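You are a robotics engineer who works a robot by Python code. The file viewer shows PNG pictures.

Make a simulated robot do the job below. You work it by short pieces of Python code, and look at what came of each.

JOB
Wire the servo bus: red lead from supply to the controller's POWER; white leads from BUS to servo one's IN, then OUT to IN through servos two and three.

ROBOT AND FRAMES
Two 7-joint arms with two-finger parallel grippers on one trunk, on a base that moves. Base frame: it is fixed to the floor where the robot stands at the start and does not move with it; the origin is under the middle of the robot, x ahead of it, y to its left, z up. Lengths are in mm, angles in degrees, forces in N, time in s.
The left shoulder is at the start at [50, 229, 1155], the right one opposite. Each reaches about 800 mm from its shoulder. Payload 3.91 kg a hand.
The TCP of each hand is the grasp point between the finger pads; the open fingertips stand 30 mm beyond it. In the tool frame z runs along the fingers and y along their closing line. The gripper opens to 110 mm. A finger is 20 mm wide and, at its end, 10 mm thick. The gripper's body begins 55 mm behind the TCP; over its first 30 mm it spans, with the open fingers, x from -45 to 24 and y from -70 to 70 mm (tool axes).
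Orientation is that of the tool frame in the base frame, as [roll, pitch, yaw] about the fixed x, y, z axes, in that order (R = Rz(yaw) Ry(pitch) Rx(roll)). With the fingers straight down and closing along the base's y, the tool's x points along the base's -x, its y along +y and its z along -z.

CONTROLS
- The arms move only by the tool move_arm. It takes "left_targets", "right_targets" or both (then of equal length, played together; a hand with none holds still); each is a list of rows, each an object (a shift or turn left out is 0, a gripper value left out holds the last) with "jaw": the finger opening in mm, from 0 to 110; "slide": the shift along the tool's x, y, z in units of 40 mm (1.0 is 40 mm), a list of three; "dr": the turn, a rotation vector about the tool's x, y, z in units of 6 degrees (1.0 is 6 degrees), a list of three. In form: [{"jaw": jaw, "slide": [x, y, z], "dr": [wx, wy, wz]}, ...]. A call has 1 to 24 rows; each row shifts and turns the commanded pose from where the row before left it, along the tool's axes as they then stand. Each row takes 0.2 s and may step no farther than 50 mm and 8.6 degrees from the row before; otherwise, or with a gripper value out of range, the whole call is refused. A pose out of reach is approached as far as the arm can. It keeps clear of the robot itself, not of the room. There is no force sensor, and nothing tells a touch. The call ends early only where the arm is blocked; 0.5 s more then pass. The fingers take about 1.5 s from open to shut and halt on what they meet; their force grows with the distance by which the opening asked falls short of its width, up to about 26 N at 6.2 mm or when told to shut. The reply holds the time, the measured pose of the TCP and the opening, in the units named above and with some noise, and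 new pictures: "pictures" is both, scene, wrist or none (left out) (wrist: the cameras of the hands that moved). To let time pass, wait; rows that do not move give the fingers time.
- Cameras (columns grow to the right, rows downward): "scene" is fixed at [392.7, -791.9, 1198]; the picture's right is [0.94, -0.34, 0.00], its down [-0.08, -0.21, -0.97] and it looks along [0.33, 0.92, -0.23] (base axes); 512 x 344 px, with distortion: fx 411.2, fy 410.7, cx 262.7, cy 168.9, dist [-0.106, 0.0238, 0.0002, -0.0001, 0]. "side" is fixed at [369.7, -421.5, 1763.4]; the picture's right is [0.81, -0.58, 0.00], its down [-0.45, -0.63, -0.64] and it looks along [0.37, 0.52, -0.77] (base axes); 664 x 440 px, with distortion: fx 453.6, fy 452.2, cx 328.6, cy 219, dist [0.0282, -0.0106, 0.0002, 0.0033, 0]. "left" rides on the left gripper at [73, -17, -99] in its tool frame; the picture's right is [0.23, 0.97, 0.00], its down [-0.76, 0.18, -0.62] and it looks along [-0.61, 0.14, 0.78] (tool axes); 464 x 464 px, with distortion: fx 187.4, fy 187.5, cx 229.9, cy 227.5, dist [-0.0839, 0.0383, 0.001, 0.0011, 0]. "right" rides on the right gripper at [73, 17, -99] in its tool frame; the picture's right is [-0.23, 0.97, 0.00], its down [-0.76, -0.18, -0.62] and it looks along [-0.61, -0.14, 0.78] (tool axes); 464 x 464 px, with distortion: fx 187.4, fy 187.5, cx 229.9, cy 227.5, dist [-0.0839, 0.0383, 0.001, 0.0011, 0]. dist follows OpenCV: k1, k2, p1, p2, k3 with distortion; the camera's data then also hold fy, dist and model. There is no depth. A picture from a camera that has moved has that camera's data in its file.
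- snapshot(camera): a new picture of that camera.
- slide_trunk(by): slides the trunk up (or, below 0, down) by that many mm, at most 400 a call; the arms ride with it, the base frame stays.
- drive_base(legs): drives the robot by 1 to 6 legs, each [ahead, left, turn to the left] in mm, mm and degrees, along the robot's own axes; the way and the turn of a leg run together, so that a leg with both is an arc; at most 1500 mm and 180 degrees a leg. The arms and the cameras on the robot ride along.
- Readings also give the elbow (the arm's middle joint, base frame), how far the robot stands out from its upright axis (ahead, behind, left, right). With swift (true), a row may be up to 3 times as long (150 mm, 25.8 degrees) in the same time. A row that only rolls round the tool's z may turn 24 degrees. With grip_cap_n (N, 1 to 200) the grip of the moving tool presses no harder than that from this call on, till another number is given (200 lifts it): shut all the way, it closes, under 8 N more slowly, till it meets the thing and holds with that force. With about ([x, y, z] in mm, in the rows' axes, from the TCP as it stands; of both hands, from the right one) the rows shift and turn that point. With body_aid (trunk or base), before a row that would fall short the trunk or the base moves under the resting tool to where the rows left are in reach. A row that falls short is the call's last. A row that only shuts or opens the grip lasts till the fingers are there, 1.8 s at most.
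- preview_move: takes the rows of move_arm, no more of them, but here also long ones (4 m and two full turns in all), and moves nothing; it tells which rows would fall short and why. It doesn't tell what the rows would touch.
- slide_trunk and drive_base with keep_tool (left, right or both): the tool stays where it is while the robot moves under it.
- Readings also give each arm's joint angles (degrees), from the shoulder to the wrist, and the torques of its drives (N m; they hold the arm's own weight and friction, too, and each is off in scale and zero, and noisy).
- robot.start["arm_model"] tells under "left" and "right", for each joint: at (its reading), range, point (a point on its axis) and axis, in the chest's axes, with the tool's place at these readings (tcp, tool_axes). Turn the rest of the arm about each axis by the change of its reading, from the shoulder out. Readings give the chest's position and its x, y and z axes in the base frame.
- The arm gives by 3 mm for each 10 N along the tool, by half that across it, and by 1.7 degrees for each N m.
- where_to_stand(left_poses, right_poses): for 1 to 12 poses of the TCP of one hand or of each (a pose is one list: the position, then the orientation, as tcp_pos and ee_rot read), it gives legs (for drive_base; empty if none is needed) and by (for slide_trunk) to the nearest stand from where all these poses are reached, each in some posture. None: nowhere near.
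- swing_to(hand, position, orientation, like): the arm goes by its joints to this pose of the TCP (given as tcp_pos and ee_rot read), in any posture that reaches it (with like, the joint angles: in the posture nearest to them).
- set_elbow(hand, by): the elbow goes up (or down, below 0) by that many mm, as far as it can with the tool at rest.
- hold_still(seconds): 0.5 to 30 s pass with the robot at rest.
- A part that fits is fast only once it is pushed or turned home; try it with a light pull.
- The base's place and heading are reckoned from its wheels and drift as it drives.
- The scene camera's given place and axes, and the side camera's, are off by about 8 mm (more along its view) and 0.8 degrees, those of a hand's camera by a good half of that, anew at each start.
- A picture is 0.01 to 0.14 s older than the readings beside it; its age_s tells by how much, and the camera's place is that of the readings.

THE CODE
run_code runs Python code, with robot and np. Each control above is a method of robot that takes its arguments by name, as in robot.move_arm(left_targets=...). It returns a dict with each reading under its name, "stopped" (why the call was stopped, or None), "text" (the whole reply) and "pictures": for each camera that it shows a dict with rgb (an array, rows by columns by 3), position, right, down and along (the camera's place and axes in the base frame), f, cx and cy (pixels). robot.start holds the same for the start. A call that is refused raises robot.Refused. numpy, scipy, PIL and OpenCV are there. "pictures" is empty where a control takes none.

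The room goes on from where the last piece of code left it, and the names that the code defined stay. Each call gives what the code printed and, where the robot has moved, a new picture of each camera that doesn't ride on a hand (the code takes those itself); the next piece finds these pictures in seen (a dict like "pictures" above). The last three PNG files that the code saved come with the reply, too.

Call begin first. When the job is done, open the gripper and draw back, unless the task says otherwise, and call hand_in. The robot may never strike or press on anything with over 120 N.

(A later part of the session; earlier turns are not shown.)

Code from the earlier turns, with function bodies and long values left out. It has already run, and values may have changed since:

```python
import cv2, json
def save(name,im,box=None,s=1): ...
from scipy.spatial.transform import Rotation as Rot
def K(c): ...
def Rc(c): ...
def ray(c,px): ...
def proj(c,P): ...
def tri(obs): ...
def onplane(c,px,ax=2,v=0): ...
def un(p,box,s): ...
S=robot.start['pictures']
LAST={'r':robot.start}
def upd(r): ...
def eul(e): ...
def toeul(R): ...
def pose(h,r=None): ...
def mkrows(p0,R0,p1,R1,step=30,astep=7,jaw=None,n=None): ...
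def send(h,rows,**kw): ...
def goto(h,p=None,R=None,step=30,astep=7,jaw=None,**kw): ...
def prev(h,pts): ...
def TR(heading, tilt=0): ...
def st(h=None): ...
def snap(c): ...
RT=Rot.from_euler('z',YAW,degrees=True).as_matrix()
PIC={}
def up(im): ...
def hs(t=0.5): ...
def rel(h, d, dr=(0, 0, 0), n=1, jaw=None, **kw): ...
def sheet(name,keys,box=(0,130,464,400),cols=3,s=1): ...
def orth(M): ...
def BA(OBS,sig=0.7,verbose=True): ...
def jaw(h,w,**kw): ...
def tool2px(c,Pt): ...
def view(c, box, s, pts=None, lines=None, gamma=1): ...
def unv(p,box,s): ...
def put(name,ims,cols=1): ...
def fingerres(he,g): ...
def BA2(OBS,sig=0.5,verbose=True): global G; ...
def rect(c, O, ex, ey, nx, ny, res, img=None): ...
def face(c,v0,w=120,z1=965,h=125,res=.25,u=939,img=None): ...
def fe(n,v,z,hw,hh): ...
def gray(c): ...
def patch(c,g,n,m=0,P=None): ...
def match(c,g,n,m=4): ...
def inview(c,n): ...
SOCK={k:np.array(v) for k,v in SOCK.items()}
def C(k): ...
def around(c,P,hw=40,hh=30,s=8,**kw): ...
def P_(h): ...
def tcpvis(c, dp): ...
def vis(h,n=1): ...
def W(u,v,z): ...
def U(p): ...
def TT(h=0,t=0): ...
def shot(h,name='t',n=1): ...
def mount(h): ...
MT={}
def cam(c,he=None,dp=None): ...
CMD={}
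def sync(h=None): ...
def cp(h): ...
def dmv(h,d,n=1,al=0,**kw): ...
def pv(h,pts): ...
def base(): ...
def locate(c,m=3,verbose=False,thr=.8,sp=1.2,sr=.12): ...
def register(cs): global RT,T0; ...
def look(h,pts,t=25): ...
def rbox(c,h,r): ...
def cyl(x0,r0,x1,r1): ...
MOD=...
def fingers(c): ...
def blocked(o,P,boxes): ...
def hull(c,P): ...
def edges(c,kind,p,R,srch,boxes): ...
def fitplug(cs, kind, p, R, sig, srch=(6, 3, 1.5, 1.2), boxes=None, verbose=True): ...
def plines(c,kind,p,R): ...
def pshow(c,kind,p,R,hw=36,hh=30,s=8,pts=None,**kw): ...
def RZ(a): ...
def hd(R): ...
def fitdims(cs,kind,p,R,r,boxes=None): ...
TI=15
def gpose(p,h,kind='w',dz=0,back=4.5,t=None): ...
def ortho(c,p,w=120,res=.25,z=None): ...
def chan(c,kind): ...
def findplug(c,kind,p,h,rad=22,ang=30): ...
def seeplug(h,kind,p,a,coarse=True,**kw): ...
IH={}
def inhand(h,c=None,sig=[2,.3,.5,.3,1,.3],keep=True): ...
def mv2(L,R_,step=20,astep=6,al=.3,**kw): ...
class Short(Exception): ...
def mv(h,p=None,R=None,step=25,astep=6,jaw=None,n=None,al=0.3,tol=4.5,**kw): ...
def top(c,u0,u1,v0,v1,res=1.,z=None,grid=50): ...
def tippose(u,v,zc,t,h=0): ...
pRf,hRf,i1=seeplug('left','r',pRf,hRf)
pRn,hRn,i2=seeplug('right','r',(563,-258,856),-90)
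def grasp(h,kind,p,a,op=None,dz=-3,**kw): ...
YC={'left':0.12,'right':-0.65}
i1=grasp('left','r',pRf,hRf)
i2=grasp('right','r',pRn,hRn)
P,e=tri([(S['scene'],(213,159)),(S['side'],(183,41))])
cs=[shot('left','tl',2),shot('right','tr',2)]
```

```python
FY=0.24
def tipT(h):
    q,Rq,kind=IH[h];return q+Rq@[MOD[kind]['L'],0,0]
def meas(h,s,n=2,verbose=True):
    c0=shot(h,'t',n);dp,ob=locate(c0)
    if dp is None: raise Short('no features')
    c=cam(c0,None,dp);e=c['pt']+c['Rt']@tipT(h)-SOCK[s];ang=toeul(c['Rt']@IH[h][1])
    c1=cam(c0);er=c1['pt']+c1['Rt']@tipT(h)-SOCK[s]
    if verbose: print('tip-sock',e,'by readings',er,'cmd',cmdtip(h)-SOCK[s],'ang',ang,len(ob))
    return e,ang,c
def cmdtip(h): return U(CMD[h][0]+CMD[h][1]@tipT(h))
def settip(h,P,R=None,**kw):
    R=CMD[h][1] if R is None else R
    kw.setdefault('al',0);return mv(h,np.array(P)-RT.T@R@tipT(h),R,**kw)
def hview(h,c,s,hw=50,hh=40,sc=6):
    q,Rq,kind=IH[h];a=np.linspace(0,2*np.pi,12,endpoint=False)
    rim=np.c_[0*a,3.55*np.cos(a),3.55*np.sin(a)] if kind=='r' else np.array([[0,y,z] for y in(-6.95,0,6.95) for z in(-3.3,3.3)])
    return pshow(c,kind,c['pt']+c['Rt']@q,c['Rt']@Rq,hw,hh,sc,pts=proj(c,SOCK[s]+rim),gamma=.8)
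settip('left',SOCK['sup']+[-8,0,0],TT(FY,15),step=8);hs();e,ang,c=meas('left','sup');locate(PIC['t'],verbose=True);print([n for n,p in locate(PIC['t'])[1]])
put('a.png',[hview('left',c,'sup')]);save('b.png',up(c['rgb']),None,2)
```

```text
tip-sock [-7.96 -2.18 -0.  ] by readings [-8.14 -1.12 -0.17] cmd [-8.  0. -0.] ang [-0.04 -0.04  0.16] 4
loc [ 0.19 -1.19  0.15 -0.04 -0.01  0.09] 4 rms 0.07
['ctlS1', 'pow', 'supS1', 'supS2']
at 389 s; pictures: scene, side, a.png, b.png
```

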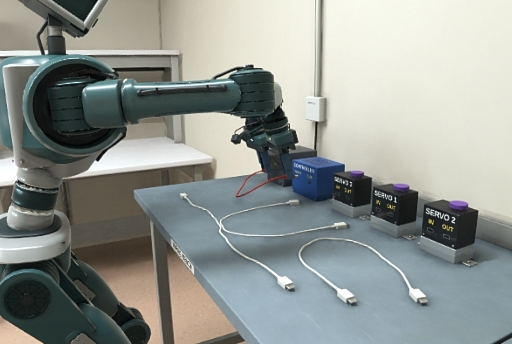

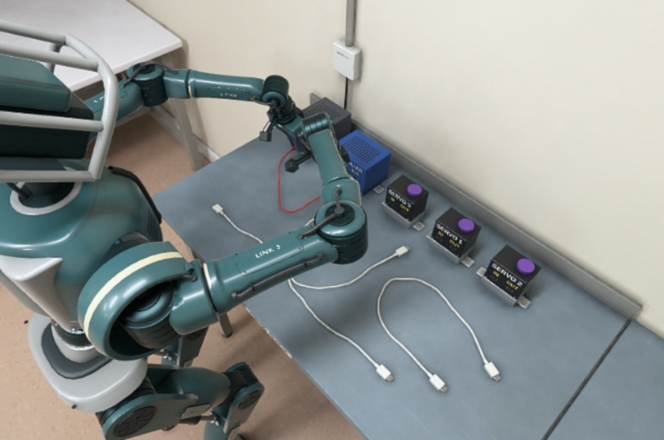

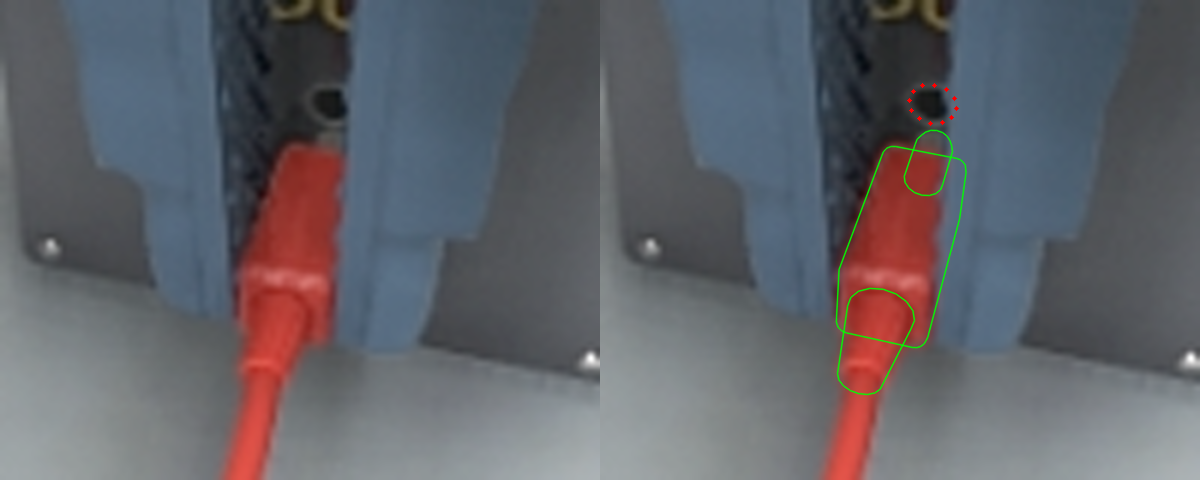

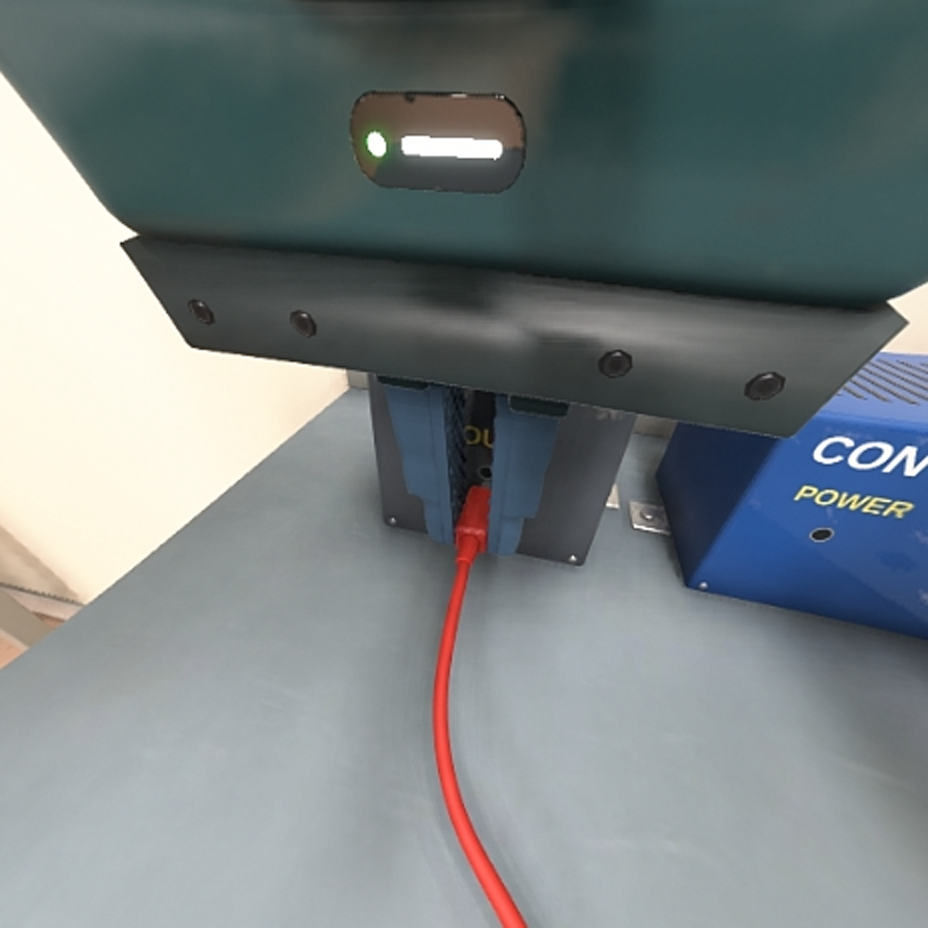

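```python
BI={}
def align(h,s,gap=2.3,tol=.5,tries=14,b0=None):
    hist=[] if b0 is None else [b0]
    for i in range(tries):
        b=np.mean(hist[-6:],0) if hist else np.zeros(3)
        tgt=SOCK[s]+[-gap,0,0]-b
        if i>0 or np.linalg.norm(cmdtip(h)-tgt)>6: settip(h,tgt+[-3,0,0],step=10)
        settip(h,tgt,n=1);hs()
        e,ang,c=meas(h,s,verbose=False);hist.append(e-(cmdtip(h)-SOCK[s]));print(i,'err',e,'bias',hist[-1],'ang',ang)
        BI[h]=np.mean(hist[-6:],0)
        if i>=1 and abs(e[1])<tol and abs(e[2])<tol and np.abs(hist[-1]-BI[h])[1:].max()<1: return True,e,c
    return False,e,c
ok,e,c=align('left','sup',b0=e-(cmdtip('left')-SOCK['sup']));print(ok)
put('a.png',[hview('left',c,'sup')])
```

```text
0 err [-1.88  0.36 -0.08] bias [ 0.46 -1.82 -0.08] ang [ 0.06 -0.04  0.18]
1 err [-1.73 -0.43  0.82] bias [ 0.82 -2.43  0.78] ang [ 0.02 -0.06  0.25]
2 err [-3.01  1.07 -0.3 ] bias [-0.27 -1.08 -0.07] ang [ 0.07 -0.06  0.22]
3 err [-2.79  1.51  0.69] bias [-0.22 -0.37  0.85] ang [0.07 0.01 0.27]
4 err [-2.69  0.76  0.56] bias [-0.22 -0.82  0.86] ang [0.04 0.03 0.24]
5 err [-2.64  0.63  0.39] bias [-0.24 -0.82  0.78] ang [0.04 0.02 0.23]
6 err [-2.    0.31  0.07] bias [ 0.36 -0.92  0.59] ang [ 0.07 -0.05  0.23]
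True
at 401 s; pictures: scene, side, a.png
```

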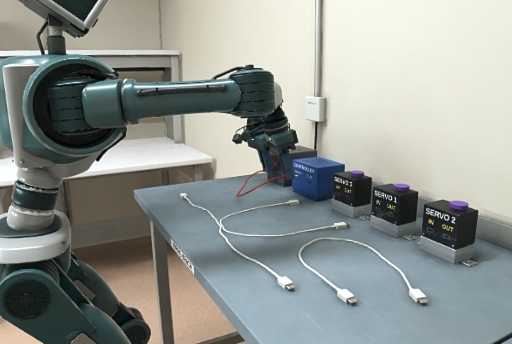

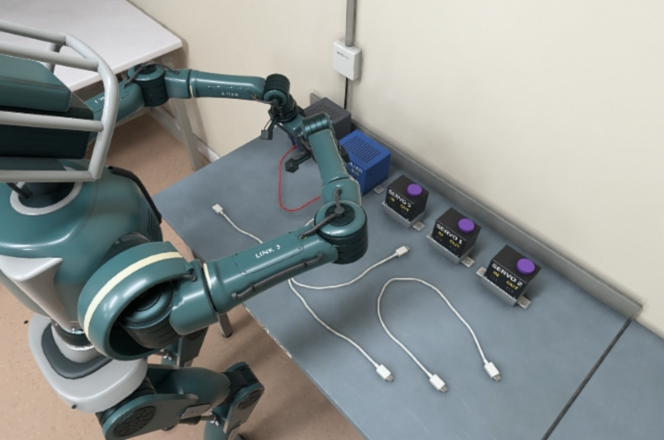

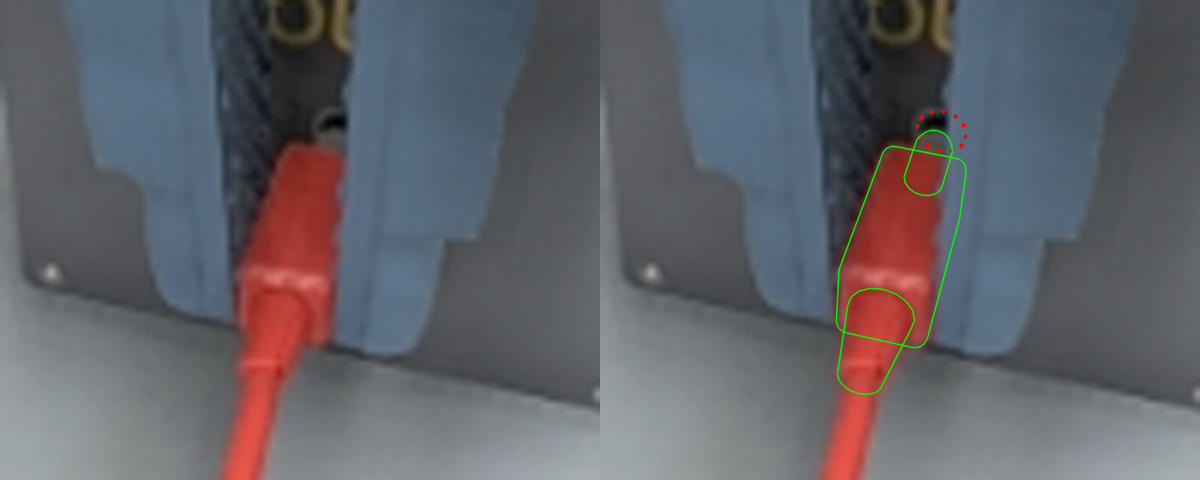

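```python
def torq(h,n=4):
    return np.mean([hs()[h+'_joint torques'] for i in range(n)],0)
tq0=torq('left')
dmv('left',(5,0,0));hs();e,ang,c=meas('left','sup');print(torq('left')-tq0);ims=[hview('left',c,'sup')]
if e[0]>1.8:
    dmv('left',(4,0,0));hs();e,ang,c=meas('left','sup');print(torq('left')-tq0);ims.append(hview('left',c,'sup'))
put('a.png',ims)
```

```text
tip-sock [ 1.1  -0.04  0.68] by readings [ 1.12 -0.33  0.65] cmd [ 2.64  1.22 -0.52] ang [ 0.15 -0.08  0.38] 4
[-0.85 -0.18 -0.37 -0.36 -0.15 -0.58  0.  ]
at 406 s; pictures: scene, side, a.png
```

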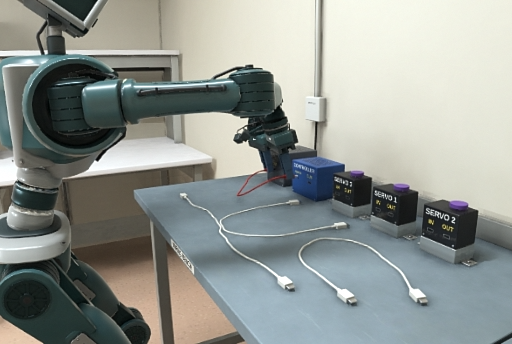

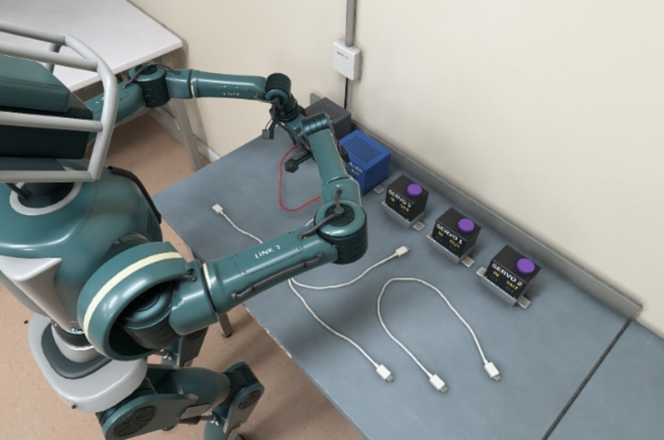

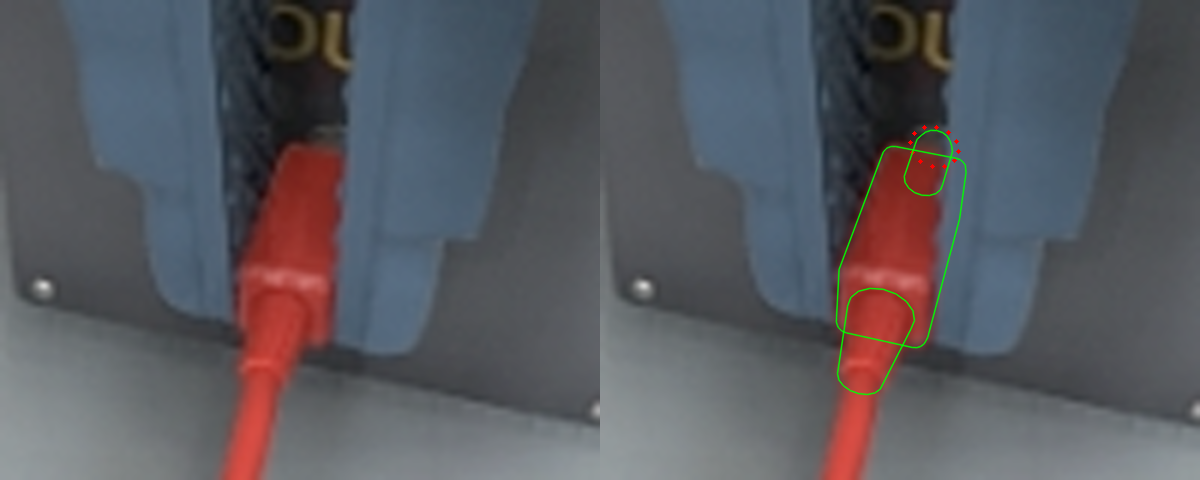

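```python
def jac(h,Ptab):
    m=robot.start['arm_model'][h];r=LAST['r'];dq=np.radians(np.array(r[h+'_joint angles'])-m['at'])
    R=np.eye(3);t=np.zeros(3);A=np.array(r['chest axes']).T;o=np.array(r['chest position']);J=[]
    for a,p,d in zip(m['axis'],m['point'],dq):
        a=R@np.array(a);p=R@np.array(p)+t;aw=RT.T@A@a;pw=U(A@p+o)
        J.append(np.cross(aw,(Ptab-pw)/1000));Q=Rot.from_rotvec(a*d).as_matrix();R=Q@R;t=Q@(t-p)+p
    return np.array(J)
def force(h,tq0,n=3):
    d=torq(h,n)-tq0;J=jac(h,cmdtip(h));w=np.array([1,1,1,1,3,3,3])
    return np.linalg.lstsq(J*w[:,None],d*w,rcond=None)[0]
print('force by the hand',force('left',tq0))
dmv('left',(1.5,0,-.7));hs();e,ang,c=meas('left','sup');print(force('left',tq0));ims=[hview('left',c,'sup')]
put('a.png',ims)
```

```text
force by the hand [ 3.54 -1.02 -3.01]
tip-sock [1.69 0.04 0.53] by readings [0.85 0.73 1.26] cmd [ 4.14  1.22 -1.22] ang [ 0.04 -0.    0.38] 4
[ 5.92 -1.77 -3.94]
at 410 s; pictures: scene, side, a.png
```

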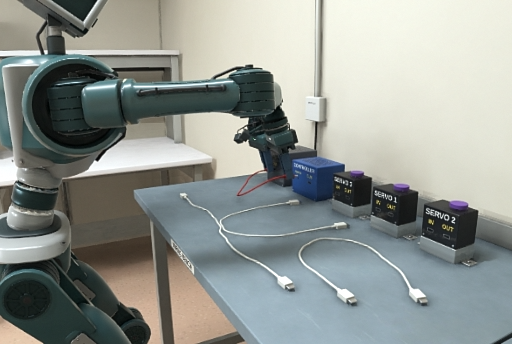

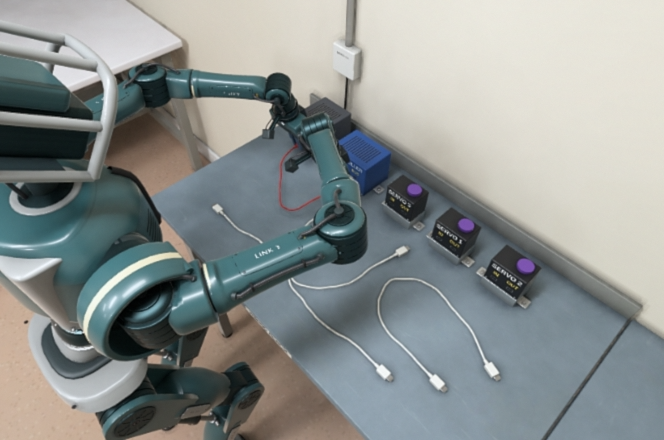

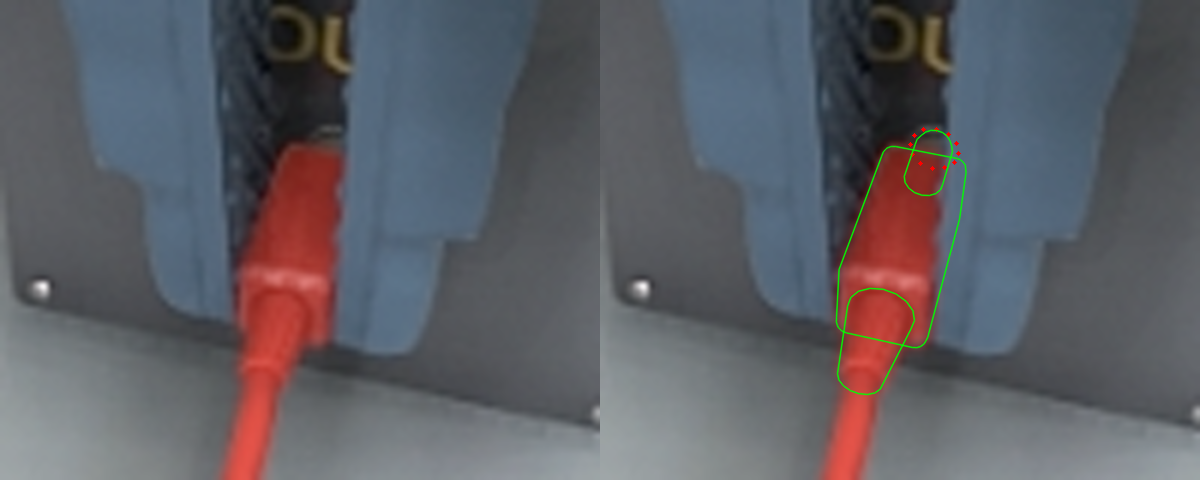

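```python
dmv('left',(0,0,1.6));hs();e,ang,c=meas('left','sup');print(force('left',tq0));ims=[hview('left',c,'sup')]
put('a.png',ims)
```

```text
tip-sock [1.89 0.09 0.58] by readings [0.72 1.14 0.38] cmd [4.14 1.22 0.38] ang [0.05 0.33 0.29] 4
[ 4.99 -1.42 -0.52]
at 412 s; pictures: scene, side, a.png
```

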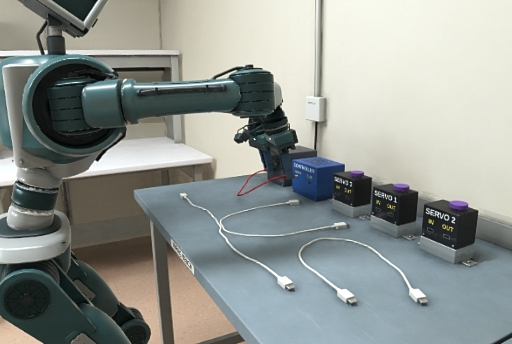

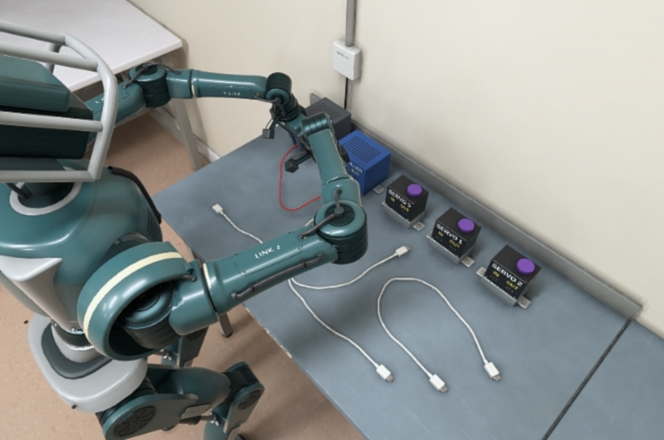

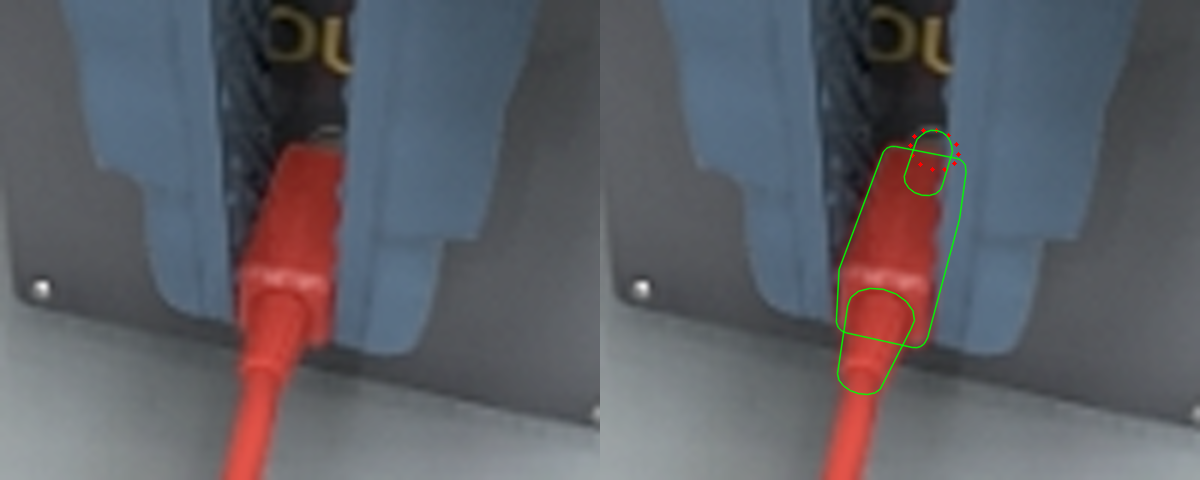

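```python
for i in range(2):
    dmv('left',(2,0,0));hs();e,ang,c=meas('left','sup');F=force('left',tq0);print(F)
put('a.png',[hview('left',c,'sup')])
```

```text
tip-sock [3.16 0.16 0.59] by readings [2.62 0.55 0.07] cmd [6.14 1.22 0.38] ang [0.05 0.47 0.25] 4
[ 7.02 -1.59 -0.01]
mv off by [-3.93 -1.58  1.69]
tip-sock [ 3.77 -0.01  0.85] by readings [4.39 1.44 1.25] cmd [8.14 1.22 0.38] ang [0.21 0.54 0.35] 4
[ 9.13 -2.02 -1.91]
at 417 s; pictures: scene, side, a.png
```

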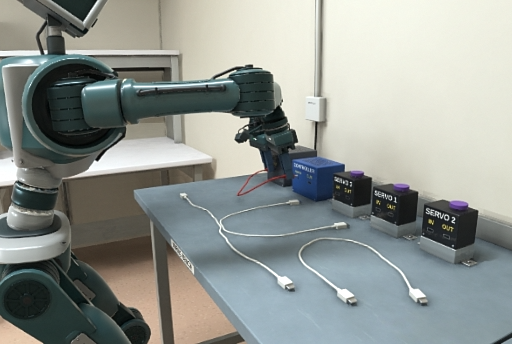

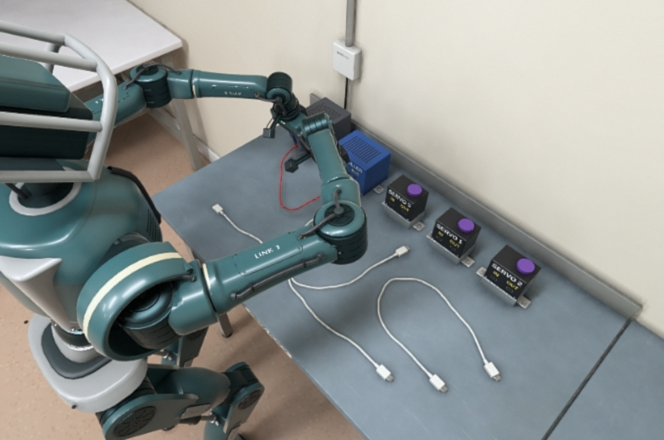

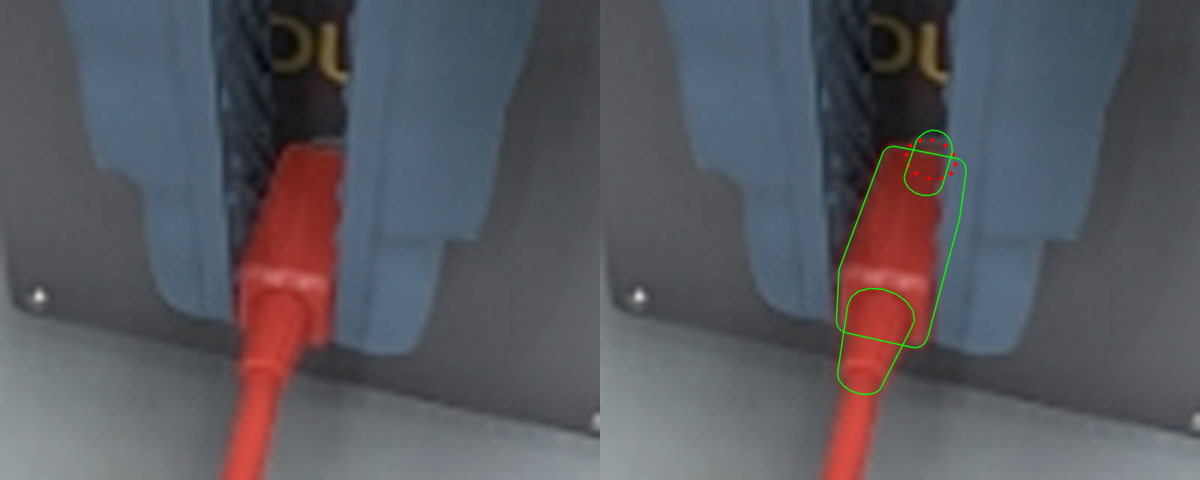

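```python
def push(h,s,tq0,steps,d=2,Fmax=22,full=9.2):
    for i in range(steps):
        dmv(h,(d,0,0),tol=25);hs();e,ang,c=meas(h,s,verbose=False);F=force(h,tq0)
        print('cmd %.1f'%(cmdtip(h)-SOCK[s])[0],'tip',e,'F',F,'ang',ang)
        if F[0]>Fmax or (e[0]>full and F[0]>14): break
    return e,F,c
e,F,c=push('left','sup',tq0,6)
put('a.png',[hview('left',c,'sup')])
```

```text
cmd 10.1 tip [4.57 0.01 0.75] F [11.16 -2.56  0.06] ang [0.22 0.9  0.4 ]
cmd 12.1 tip [8.01 0.03 0.73] F [ 8.37 -2.52  0.11] ang [0.23 0.6  0.38]
cmd 14.1 tip [ 8.65 -0.04  0.55] F [12.12 -3.12  0.04] ang [0.29 0.81 0.27]
cmd 16.1 tip [ 8.7  -0.04  0.51] F [17.89 -3.86 -1.49] ang [0.3  0.91 0.21]
cmd 18.1 tip [8.58 0.02 0.65] F [20.58 -3.92 -1.22] ang [0.39 1.21 0.25]
cmd 20.1 tip [8.74 0.04 0.39] F [25.28 -4.37 -0.97] ang [0.4  1.61 0.27]
at 432 s; pictures: scene, side, a.png
```

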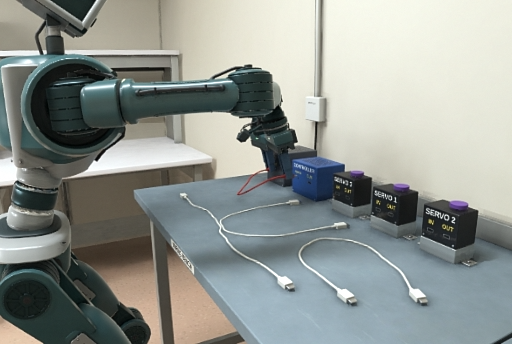

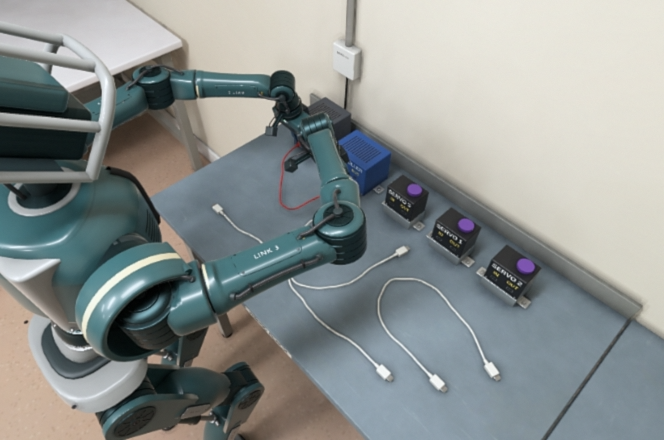

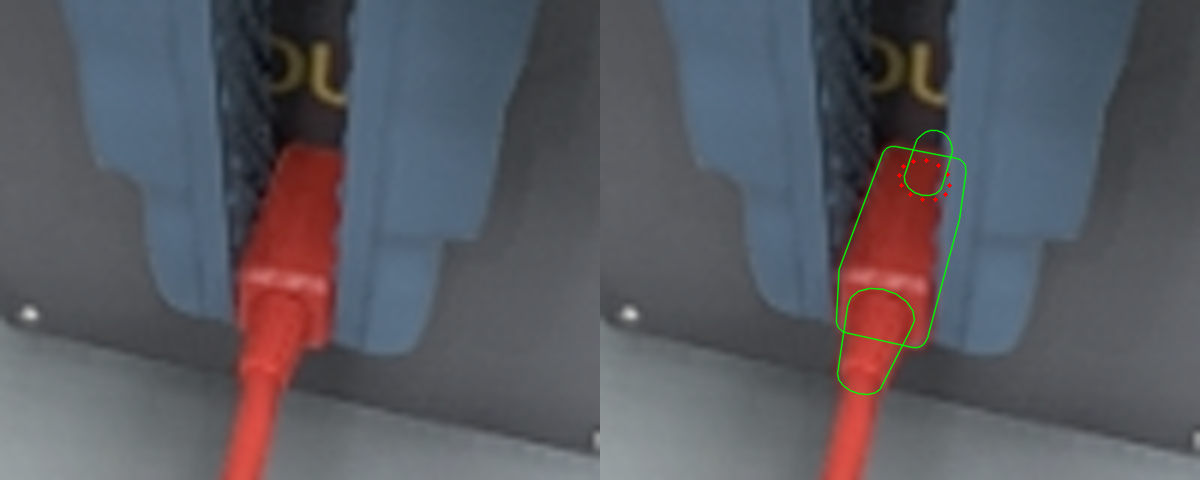

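```python
def finish(h,s,tq0,e,op=None):
    d0=e[0];x=(cmdtip(h)-SOCK[s])[0]
    dmv(h,(d0-x,0,0),n=4,tol=25);hs();e,ang,c=meas(h,s,verbose=False);print('relaxed',e,force(h,tq0))
    dmv(h,(-1.8,0,0),tol=25);hs();e,ang,c=meas(h,s,verbose=False);print('light pull',e,force(h,tq0))
    dmv(h,(6.8,0,0),n=2,tol=25);hs();e,ang,c=meas(h,s,verbose=False);print('pressed',e,force(h,tq0))
    dmv(h,(-4.5,0,0),n=2,tol=25);hs();e,ang,c=meas(h,s,verbose=False);print('relaxed',e,force(h,tq0))
    return e
e=finish('left','sup',tq0,e)
```

```text
relaxed [8.81 0.01 0.39] [-0.8  -1.62 -2.73]
light pull [8.79 0.02 0.4 ] [-4.65 -0.02 -1.17]
pressed [ 8.91 -0.05  0.29] [10.45 -1.91 -0.65]
relaxed [8.75 0.05 0.4 ] [-0.23  0.09  0.46]
at 443 s; pictures: scene, side
```

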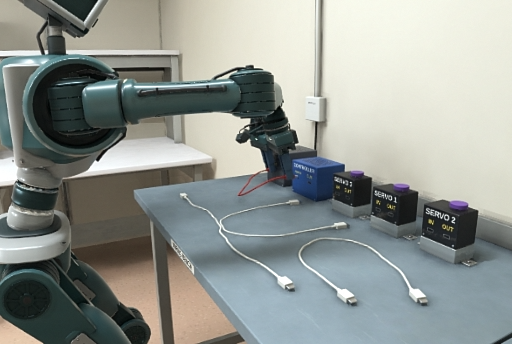

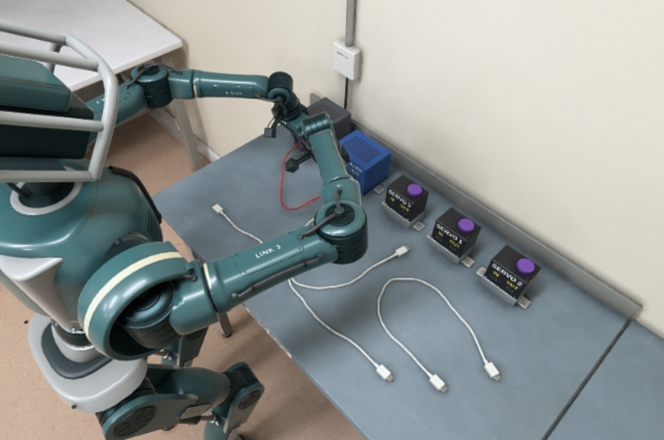

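```python
def release(h,op):
    jaw(h,op);hs();dmv(h,(-12,0,45),n=4)
def seated(h,s,kind):
    hs();c0=shot(h,'t',2);dp,ob=locate(c0);c=cam(c0,None,dp);M=MOD[kind]
    p0=SOCK[s]-[M['hl'],0,0];p,R=fitplug([c],kind,p0,RZ(FY),[2,.3,.3,1,1,1],srch=(2,1.5,1.2),verbose=False)
    print(s,'plug off its seated place by',p-p0,toeul(R),len(ob));return pshow(c,kind,p0,RZ(FY),45,35,7,gamma=.8)
release('left',26)
mv('left',(865,365,950),TT(-10,25),jaw=100)
i1=seated('left','sup','r')
mv('left',(820,400,1000),TT(0,20))
print(pv('right',[gpose((905,167,856),0,'r',dz=45),gpose((945,167,856),0,'r',dz=45)]))
settip('right',SOCK['pow']+[-40,-10,15],TT(FY,15),step=12,al=.3)
settip('right',SOCK['pow']+[-9,0,0],TT(FY,15),step=8);hs();e,ang,c=meas('right','pow');print([n for n,p in locate(PIC['t'])[1]]);st('right')
put('a.png',[i1]);put('b.png',[hview('right',c,'pow')])
```

```text
sup plug off its seated place by [-0.25 -0.07  0.03] [ 0.23 -0.09  0.08] 7
every row is in reach
tip-sock [-10.25   1.36  -0.5 ] by readings [-10.54   0.56   0.72] cmd [-9. -0. -0.] ang [-0.13 -0.15  0.25] 11
['bus', 'busL', 'ctlS1', 'ctlS2', 's3S1', 's3T2', 's3inL', 's3out', 's3outL', 'supL', 'supS2']
right [868.2, 281.8, 923.5] [180.0, 15.2, -172.4] 10.7 q [88.1, 3.6, -96.7, 55.0, -99.9, 74.1, -126.3] elbow [647.5, 30.2, 1140.8]
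at 452 s; pictures: scene, side, a.png, b.png
```

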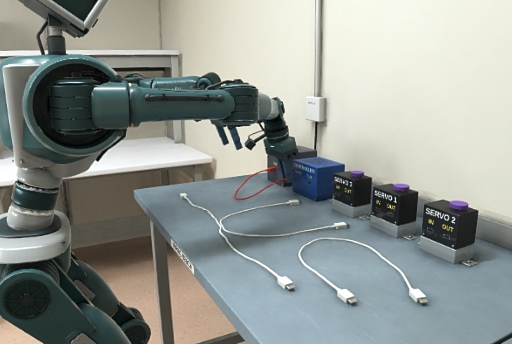

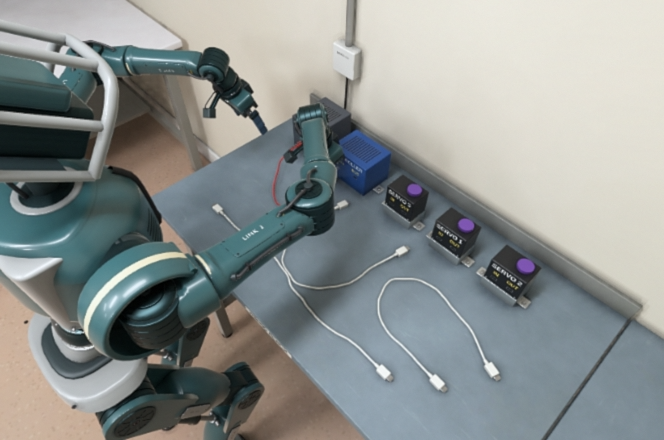

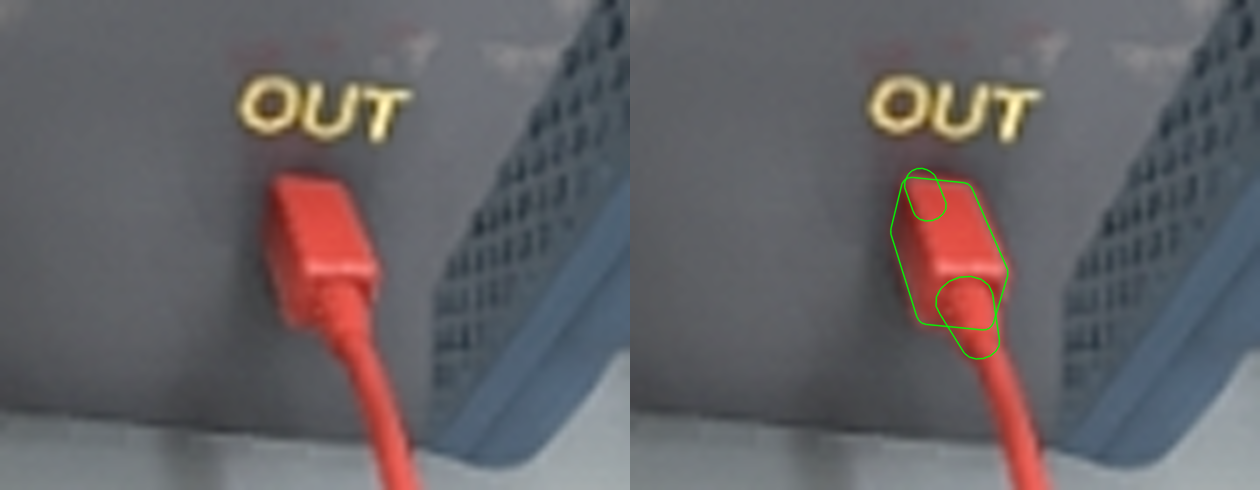

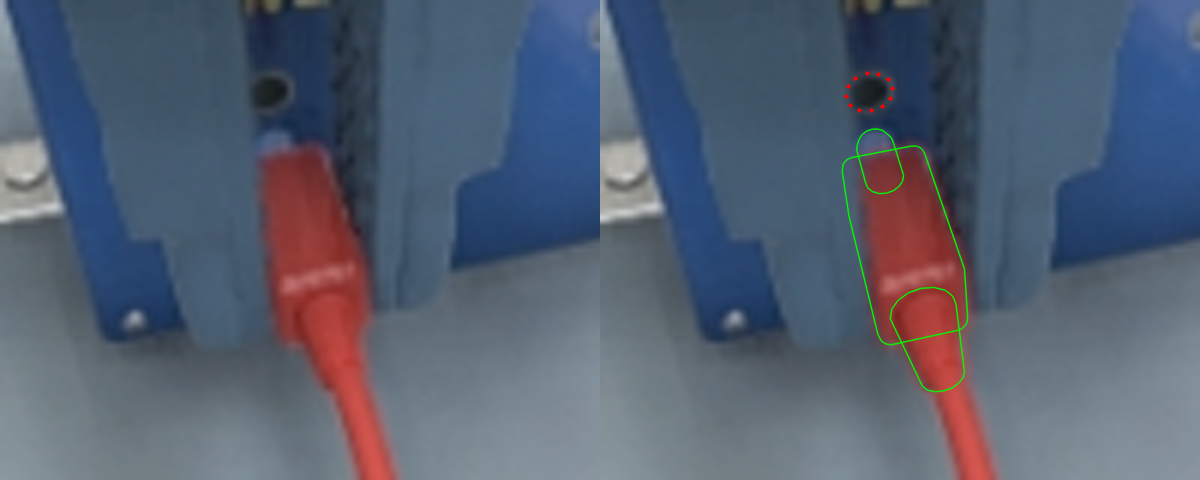

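```python
def alongray(h,d):
    q,Rq,kind=IH[h];v=q-MT[h][0];IH[h]=(q+d*v/np.linalg.norm(v),Rq,kind)
alongray('right',.6)
ok,e,c=align('right','pow');print(ok)
tq0=torq('right')
if ok:
    dmv('right',(5,0,0),tol=25);hs();e,ang,c=meas('right','pow');print(force('right',tq0))
put('a.png',[hview('right',c,'pow')])
```

```text
0 err [-3.2   1.38 -0.08] bias [-0.9   1.38 -0.08] ang [-0.11 -0.12  0.26]
1 err [-2.38 -1.39  0.74] bias [-0.98 -0.02  0.66] ang [-0.12 -0.21  0.28]
2 err [-2.14 -0.13 -0.57] bias [-0.78  0.55 -0.28] ang [0.12 0.23 0.27]
3 err [-2.4   0.96  0.43] bias [-0.99  1.6   0.53] ang [0.12 0.22 0.26]
4 err [-2.29  0.74  0.32] bias [-0.9   1.61  0.53] ang [0.12 0.19 0.25]
5 err [-2.25  0.63  0.17] bias [-0.86  1.65  0.44] ang [0.11 0.2  0.25]
6 err [-2.15  0.27 -1.03] bias [-0.75  1.4  -0.73] ang [0.11 0.2  0.27]
7 err [-2.5   1.39 -0.11] bias [-1.08  2.53  0.08] ang [0.11 0.29 0.26]
8 err [-2.02 -0.22 -0.27] bias [-0.61  1.33 -0.18] ang [0.13 0.25 0.26]
True
tip-sock [1.62 0.15 0.15] by readings [ 1.44 -0.07  0.15] cmd [ 3.59 -1.56 -0.1 ] ang [0.18 0.29 0.36] 9
[ 2.39 -0.23 -1.89]
at 471 s; pictures: scene, side, a.png
```

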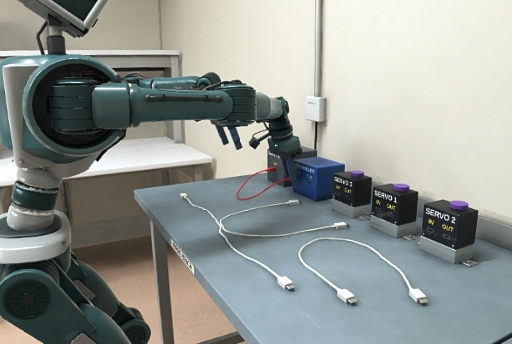

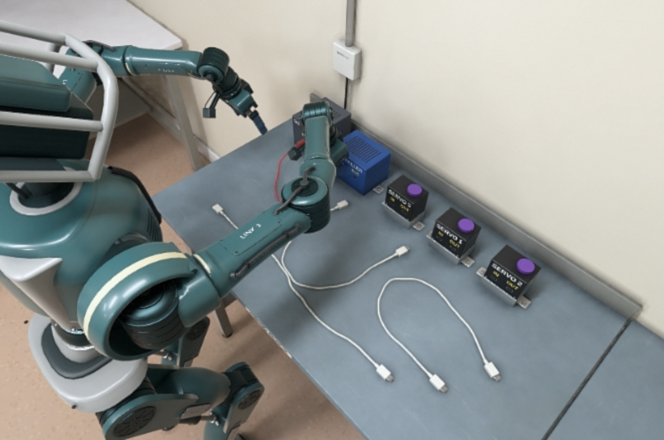

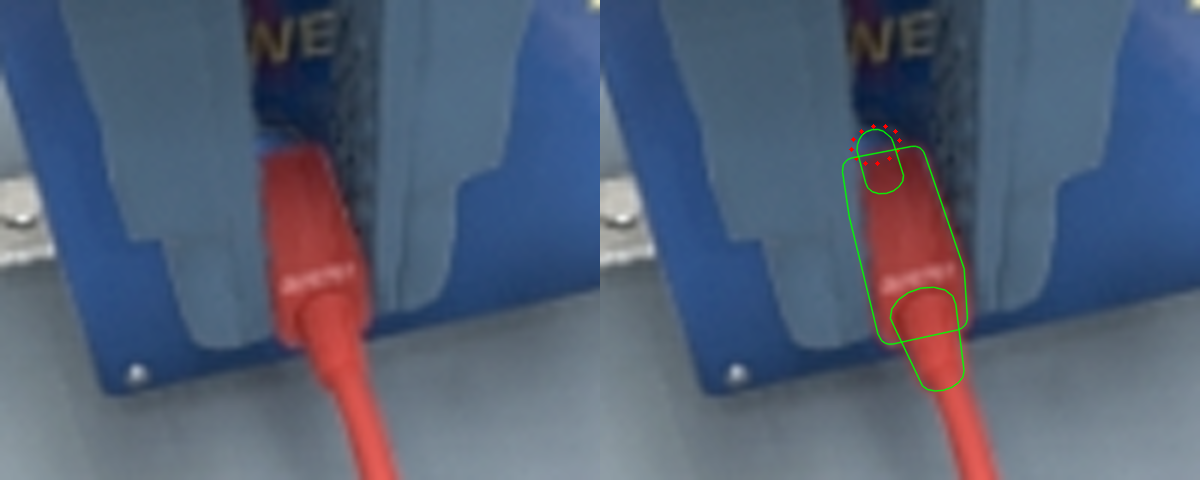

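```python
dmv('right',(0,0,.6),tol=25)
e,F,c=push('right','pow',tq0,9,d=2.2,Fmax=20,full=8.4)
put('a.png',[hview('right',c,'pow')])
if e[0]>8.3: e=finish('right','pow',tq0,e)
```

```text
cmd 5.8 tip [2.85 0.2  0.3 ] F [ 4.87  0.27 -1.06] ang [0.16 0.65 0.28]
cmd 8.0 tip [4.1  0.23 0.17] F [ 6.88  1.16 -1.34] ang [0.07 0.82 0.23]
cmd 10.2 tip [5.3  0.22 0.21] F [10.09  2.21 -1.79] ang [-0.02  1.02  0.16]
cmd 12.4 tip [8.29 0.24 0.15] F [ 7.85  1.36 -0.86] ang [0.03 0.82 0.2 ]
cmd 14.6 tip [9.5  0.24 0.12] F [ 9.97  2.7  -1.15] ang [-0.04  0.91  0.17]
cmd 16.8 tip [9.47 0.27 0.09] F [14.51  3.07 -1.79] ang [-0.11  1.23  0.21]
relaxed [9.51 0.22 0.17] [-0.62 -0.58 -2.08]
light pull [9.52 0.18 0.21] [-5.29 -1.12 -0.28]
pressed [9.57 0.22 0.11] [ 7.03  0.5  -2.12]
relaxed [9.52 0.18 0.15] [-0.46 -0.09  0.05]
at 498 s; pictures: scene, side, a.png
```

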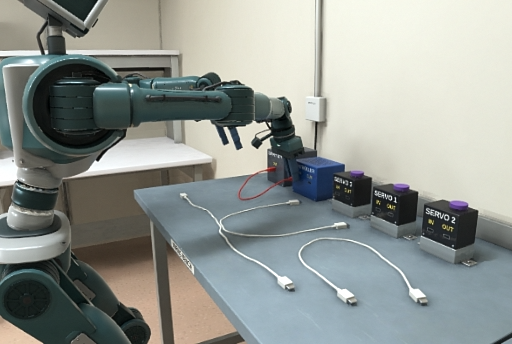

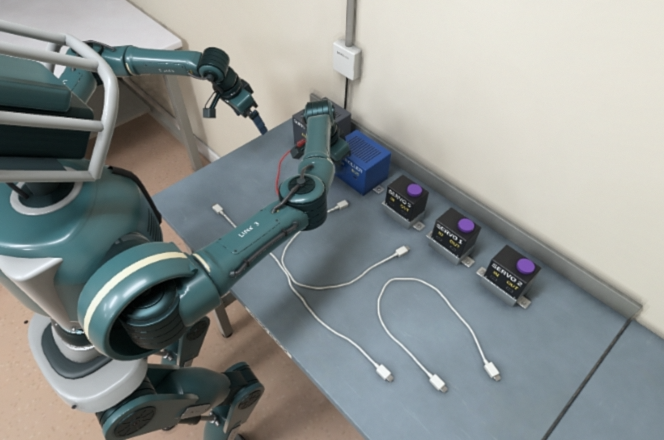

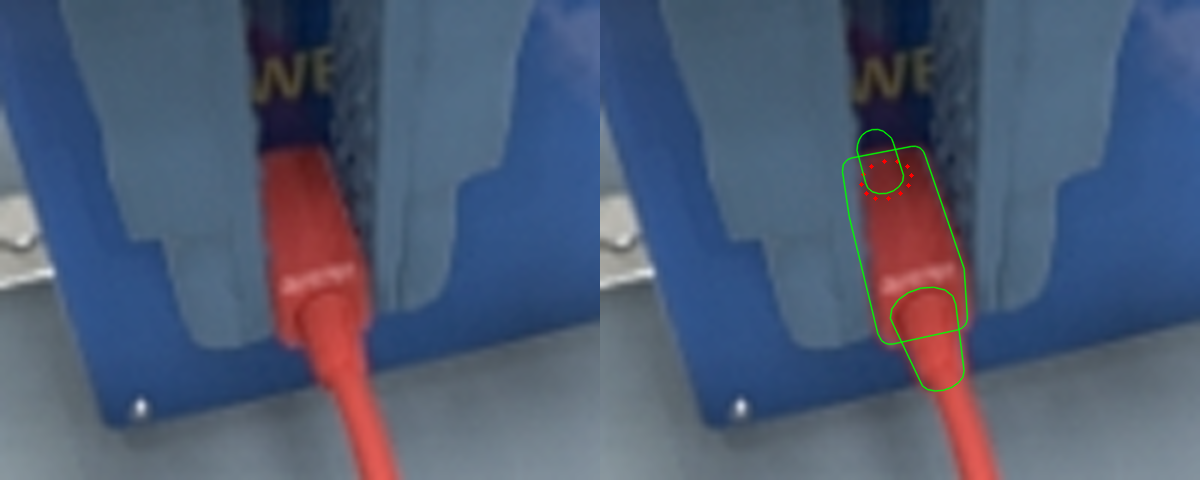

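```python
release('right',26)
mv('right',(865,130,960),TT(5,25),jaw=100)
i1=seated('right','pow','r');i2=up(PIC['t']['rgb'])
mv2(((760,380,1040),TT(0,15)),((760,0,1040),TT(0,15)))
r=upd(robot.drive_base(legs=[[0,-235,0]]));sync();print(base())
cs=look('right',[(845,-340,970),(845,-200,970)])+look('left',[(845,130,975)])
mv('right',(800,-260,1000),TT(0,15))
cs+=look('left',[(845,20,975)])
register(cs);print(base())
put('a.png',[i1]);put('b.png',[cv2.resize(i2,None,fx=2,fy=2)])
```

```text
pow plug off its seated place by [0.02 0.22 0.06] [ 0.22 -0.57  0.59] 15
(array([ 287.85,  -61.68, 1155.9 ]), np.float64(0.07130691909118614))
mv off by [-4.23  0.88 -4.6 ]
loc [ 1.   -0.47  0.38  0.01 -0.02  0.31] 12 rms 0.07
loc [ 0.22 -1.08 -0.5   0.1   0.04  0.55] 17 rms 0.06
loc [-1.29 -0.12 -0.45 -0.13 -0.07  0.42] 17 rms 0.06
loc [-0.93  0.58 -0.09 -0.02 -0.02  0.44] 13 rms 0.07
shift [-0.25 -0.27  0.41] dz -0.16541673711702742
(array([ 286.42,  -63.7 , 1151.5 ]), np.float64(0.47691170047269793))
at 516 s; pictures: scene, side, a.png, b.png
```

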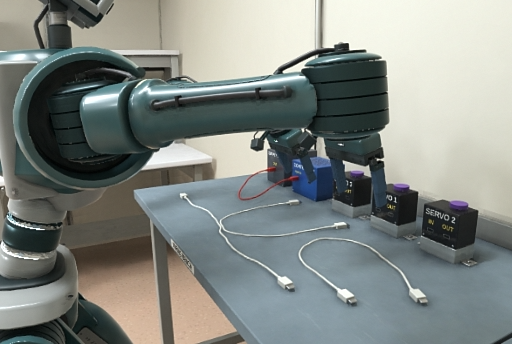

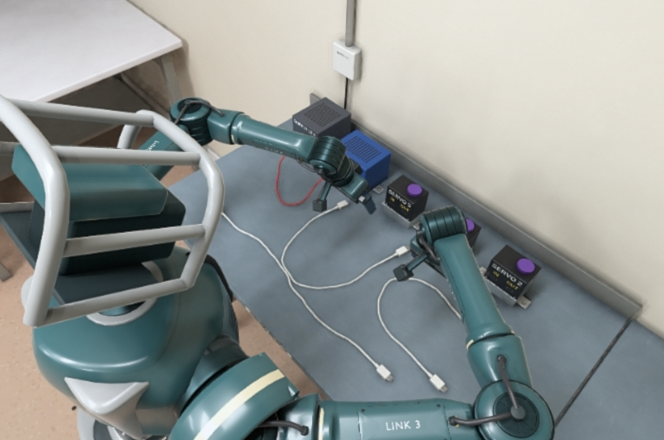

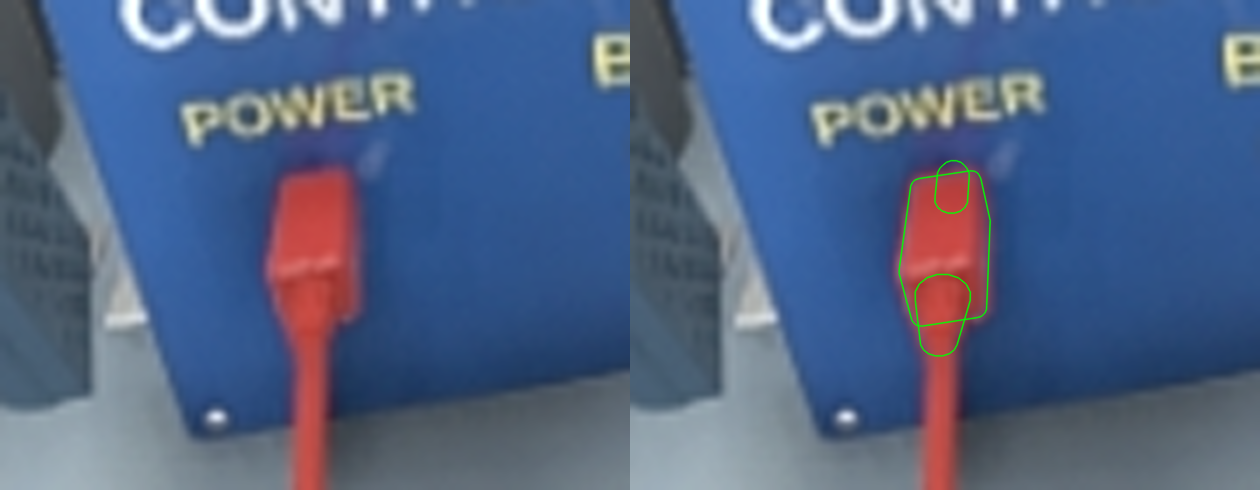

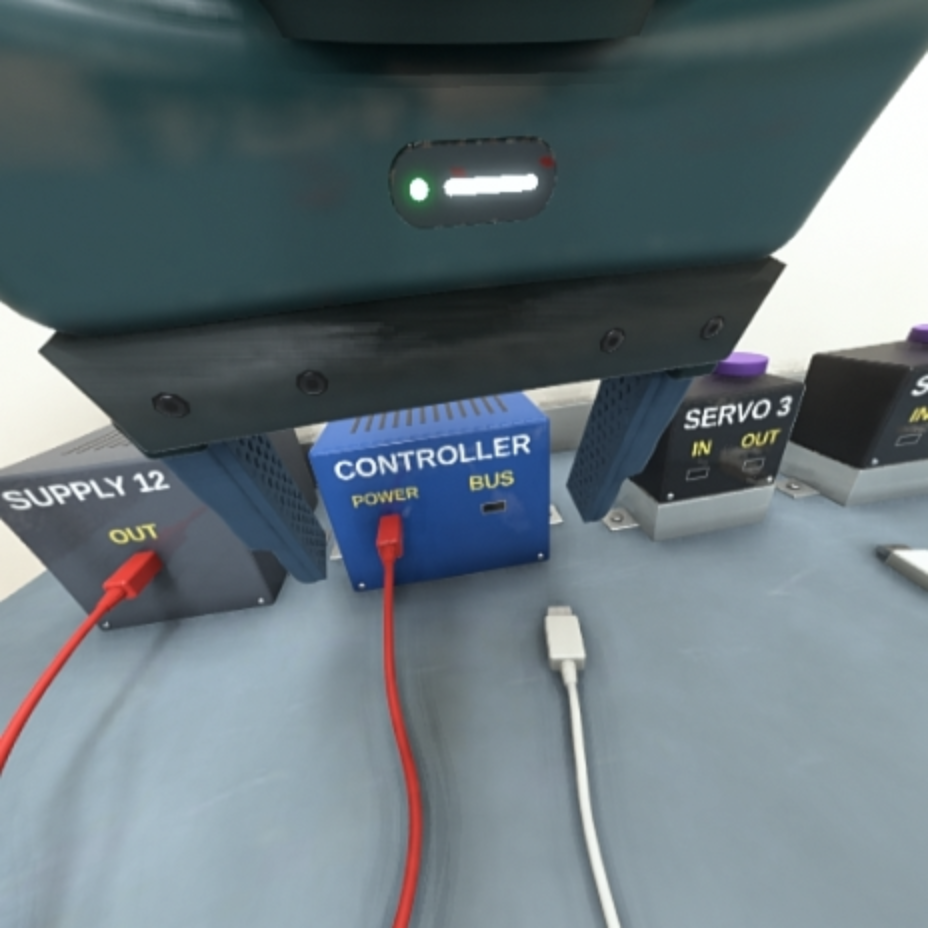

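```python
mv('left',*gpose((875,85,855),0,dz=60),jaw=44);mv('left',*gpose((875,85,855),0,dz=25))
p,a,i1=seeplug('left','w',(875,85,855),0)
i2=grasp('left','w',p,a);put('a.png',[i1,i2])
```

```text
coarse 0.85 [871.5  87.5 855.1] -12
fit [ 1.31  0.04 -0.   -0.    0.   -0.11  0.03] [88] rms 0.15
left plug [872.79  87.26 855.1 ] -12.1
left at grasp, off from touch [-1.09  0.43 -0.67]
fit [ 0.64 -1.86 -0.   -0.    0.    0.24  0.08] [93] rms 0.17
 before closing [-4.51 -1.28 28.45] yaw in hand 0.2
 width 16.1 off [-1.19  0.45 -0.67]
at 523 s; pictures: scene, side, a.png
```

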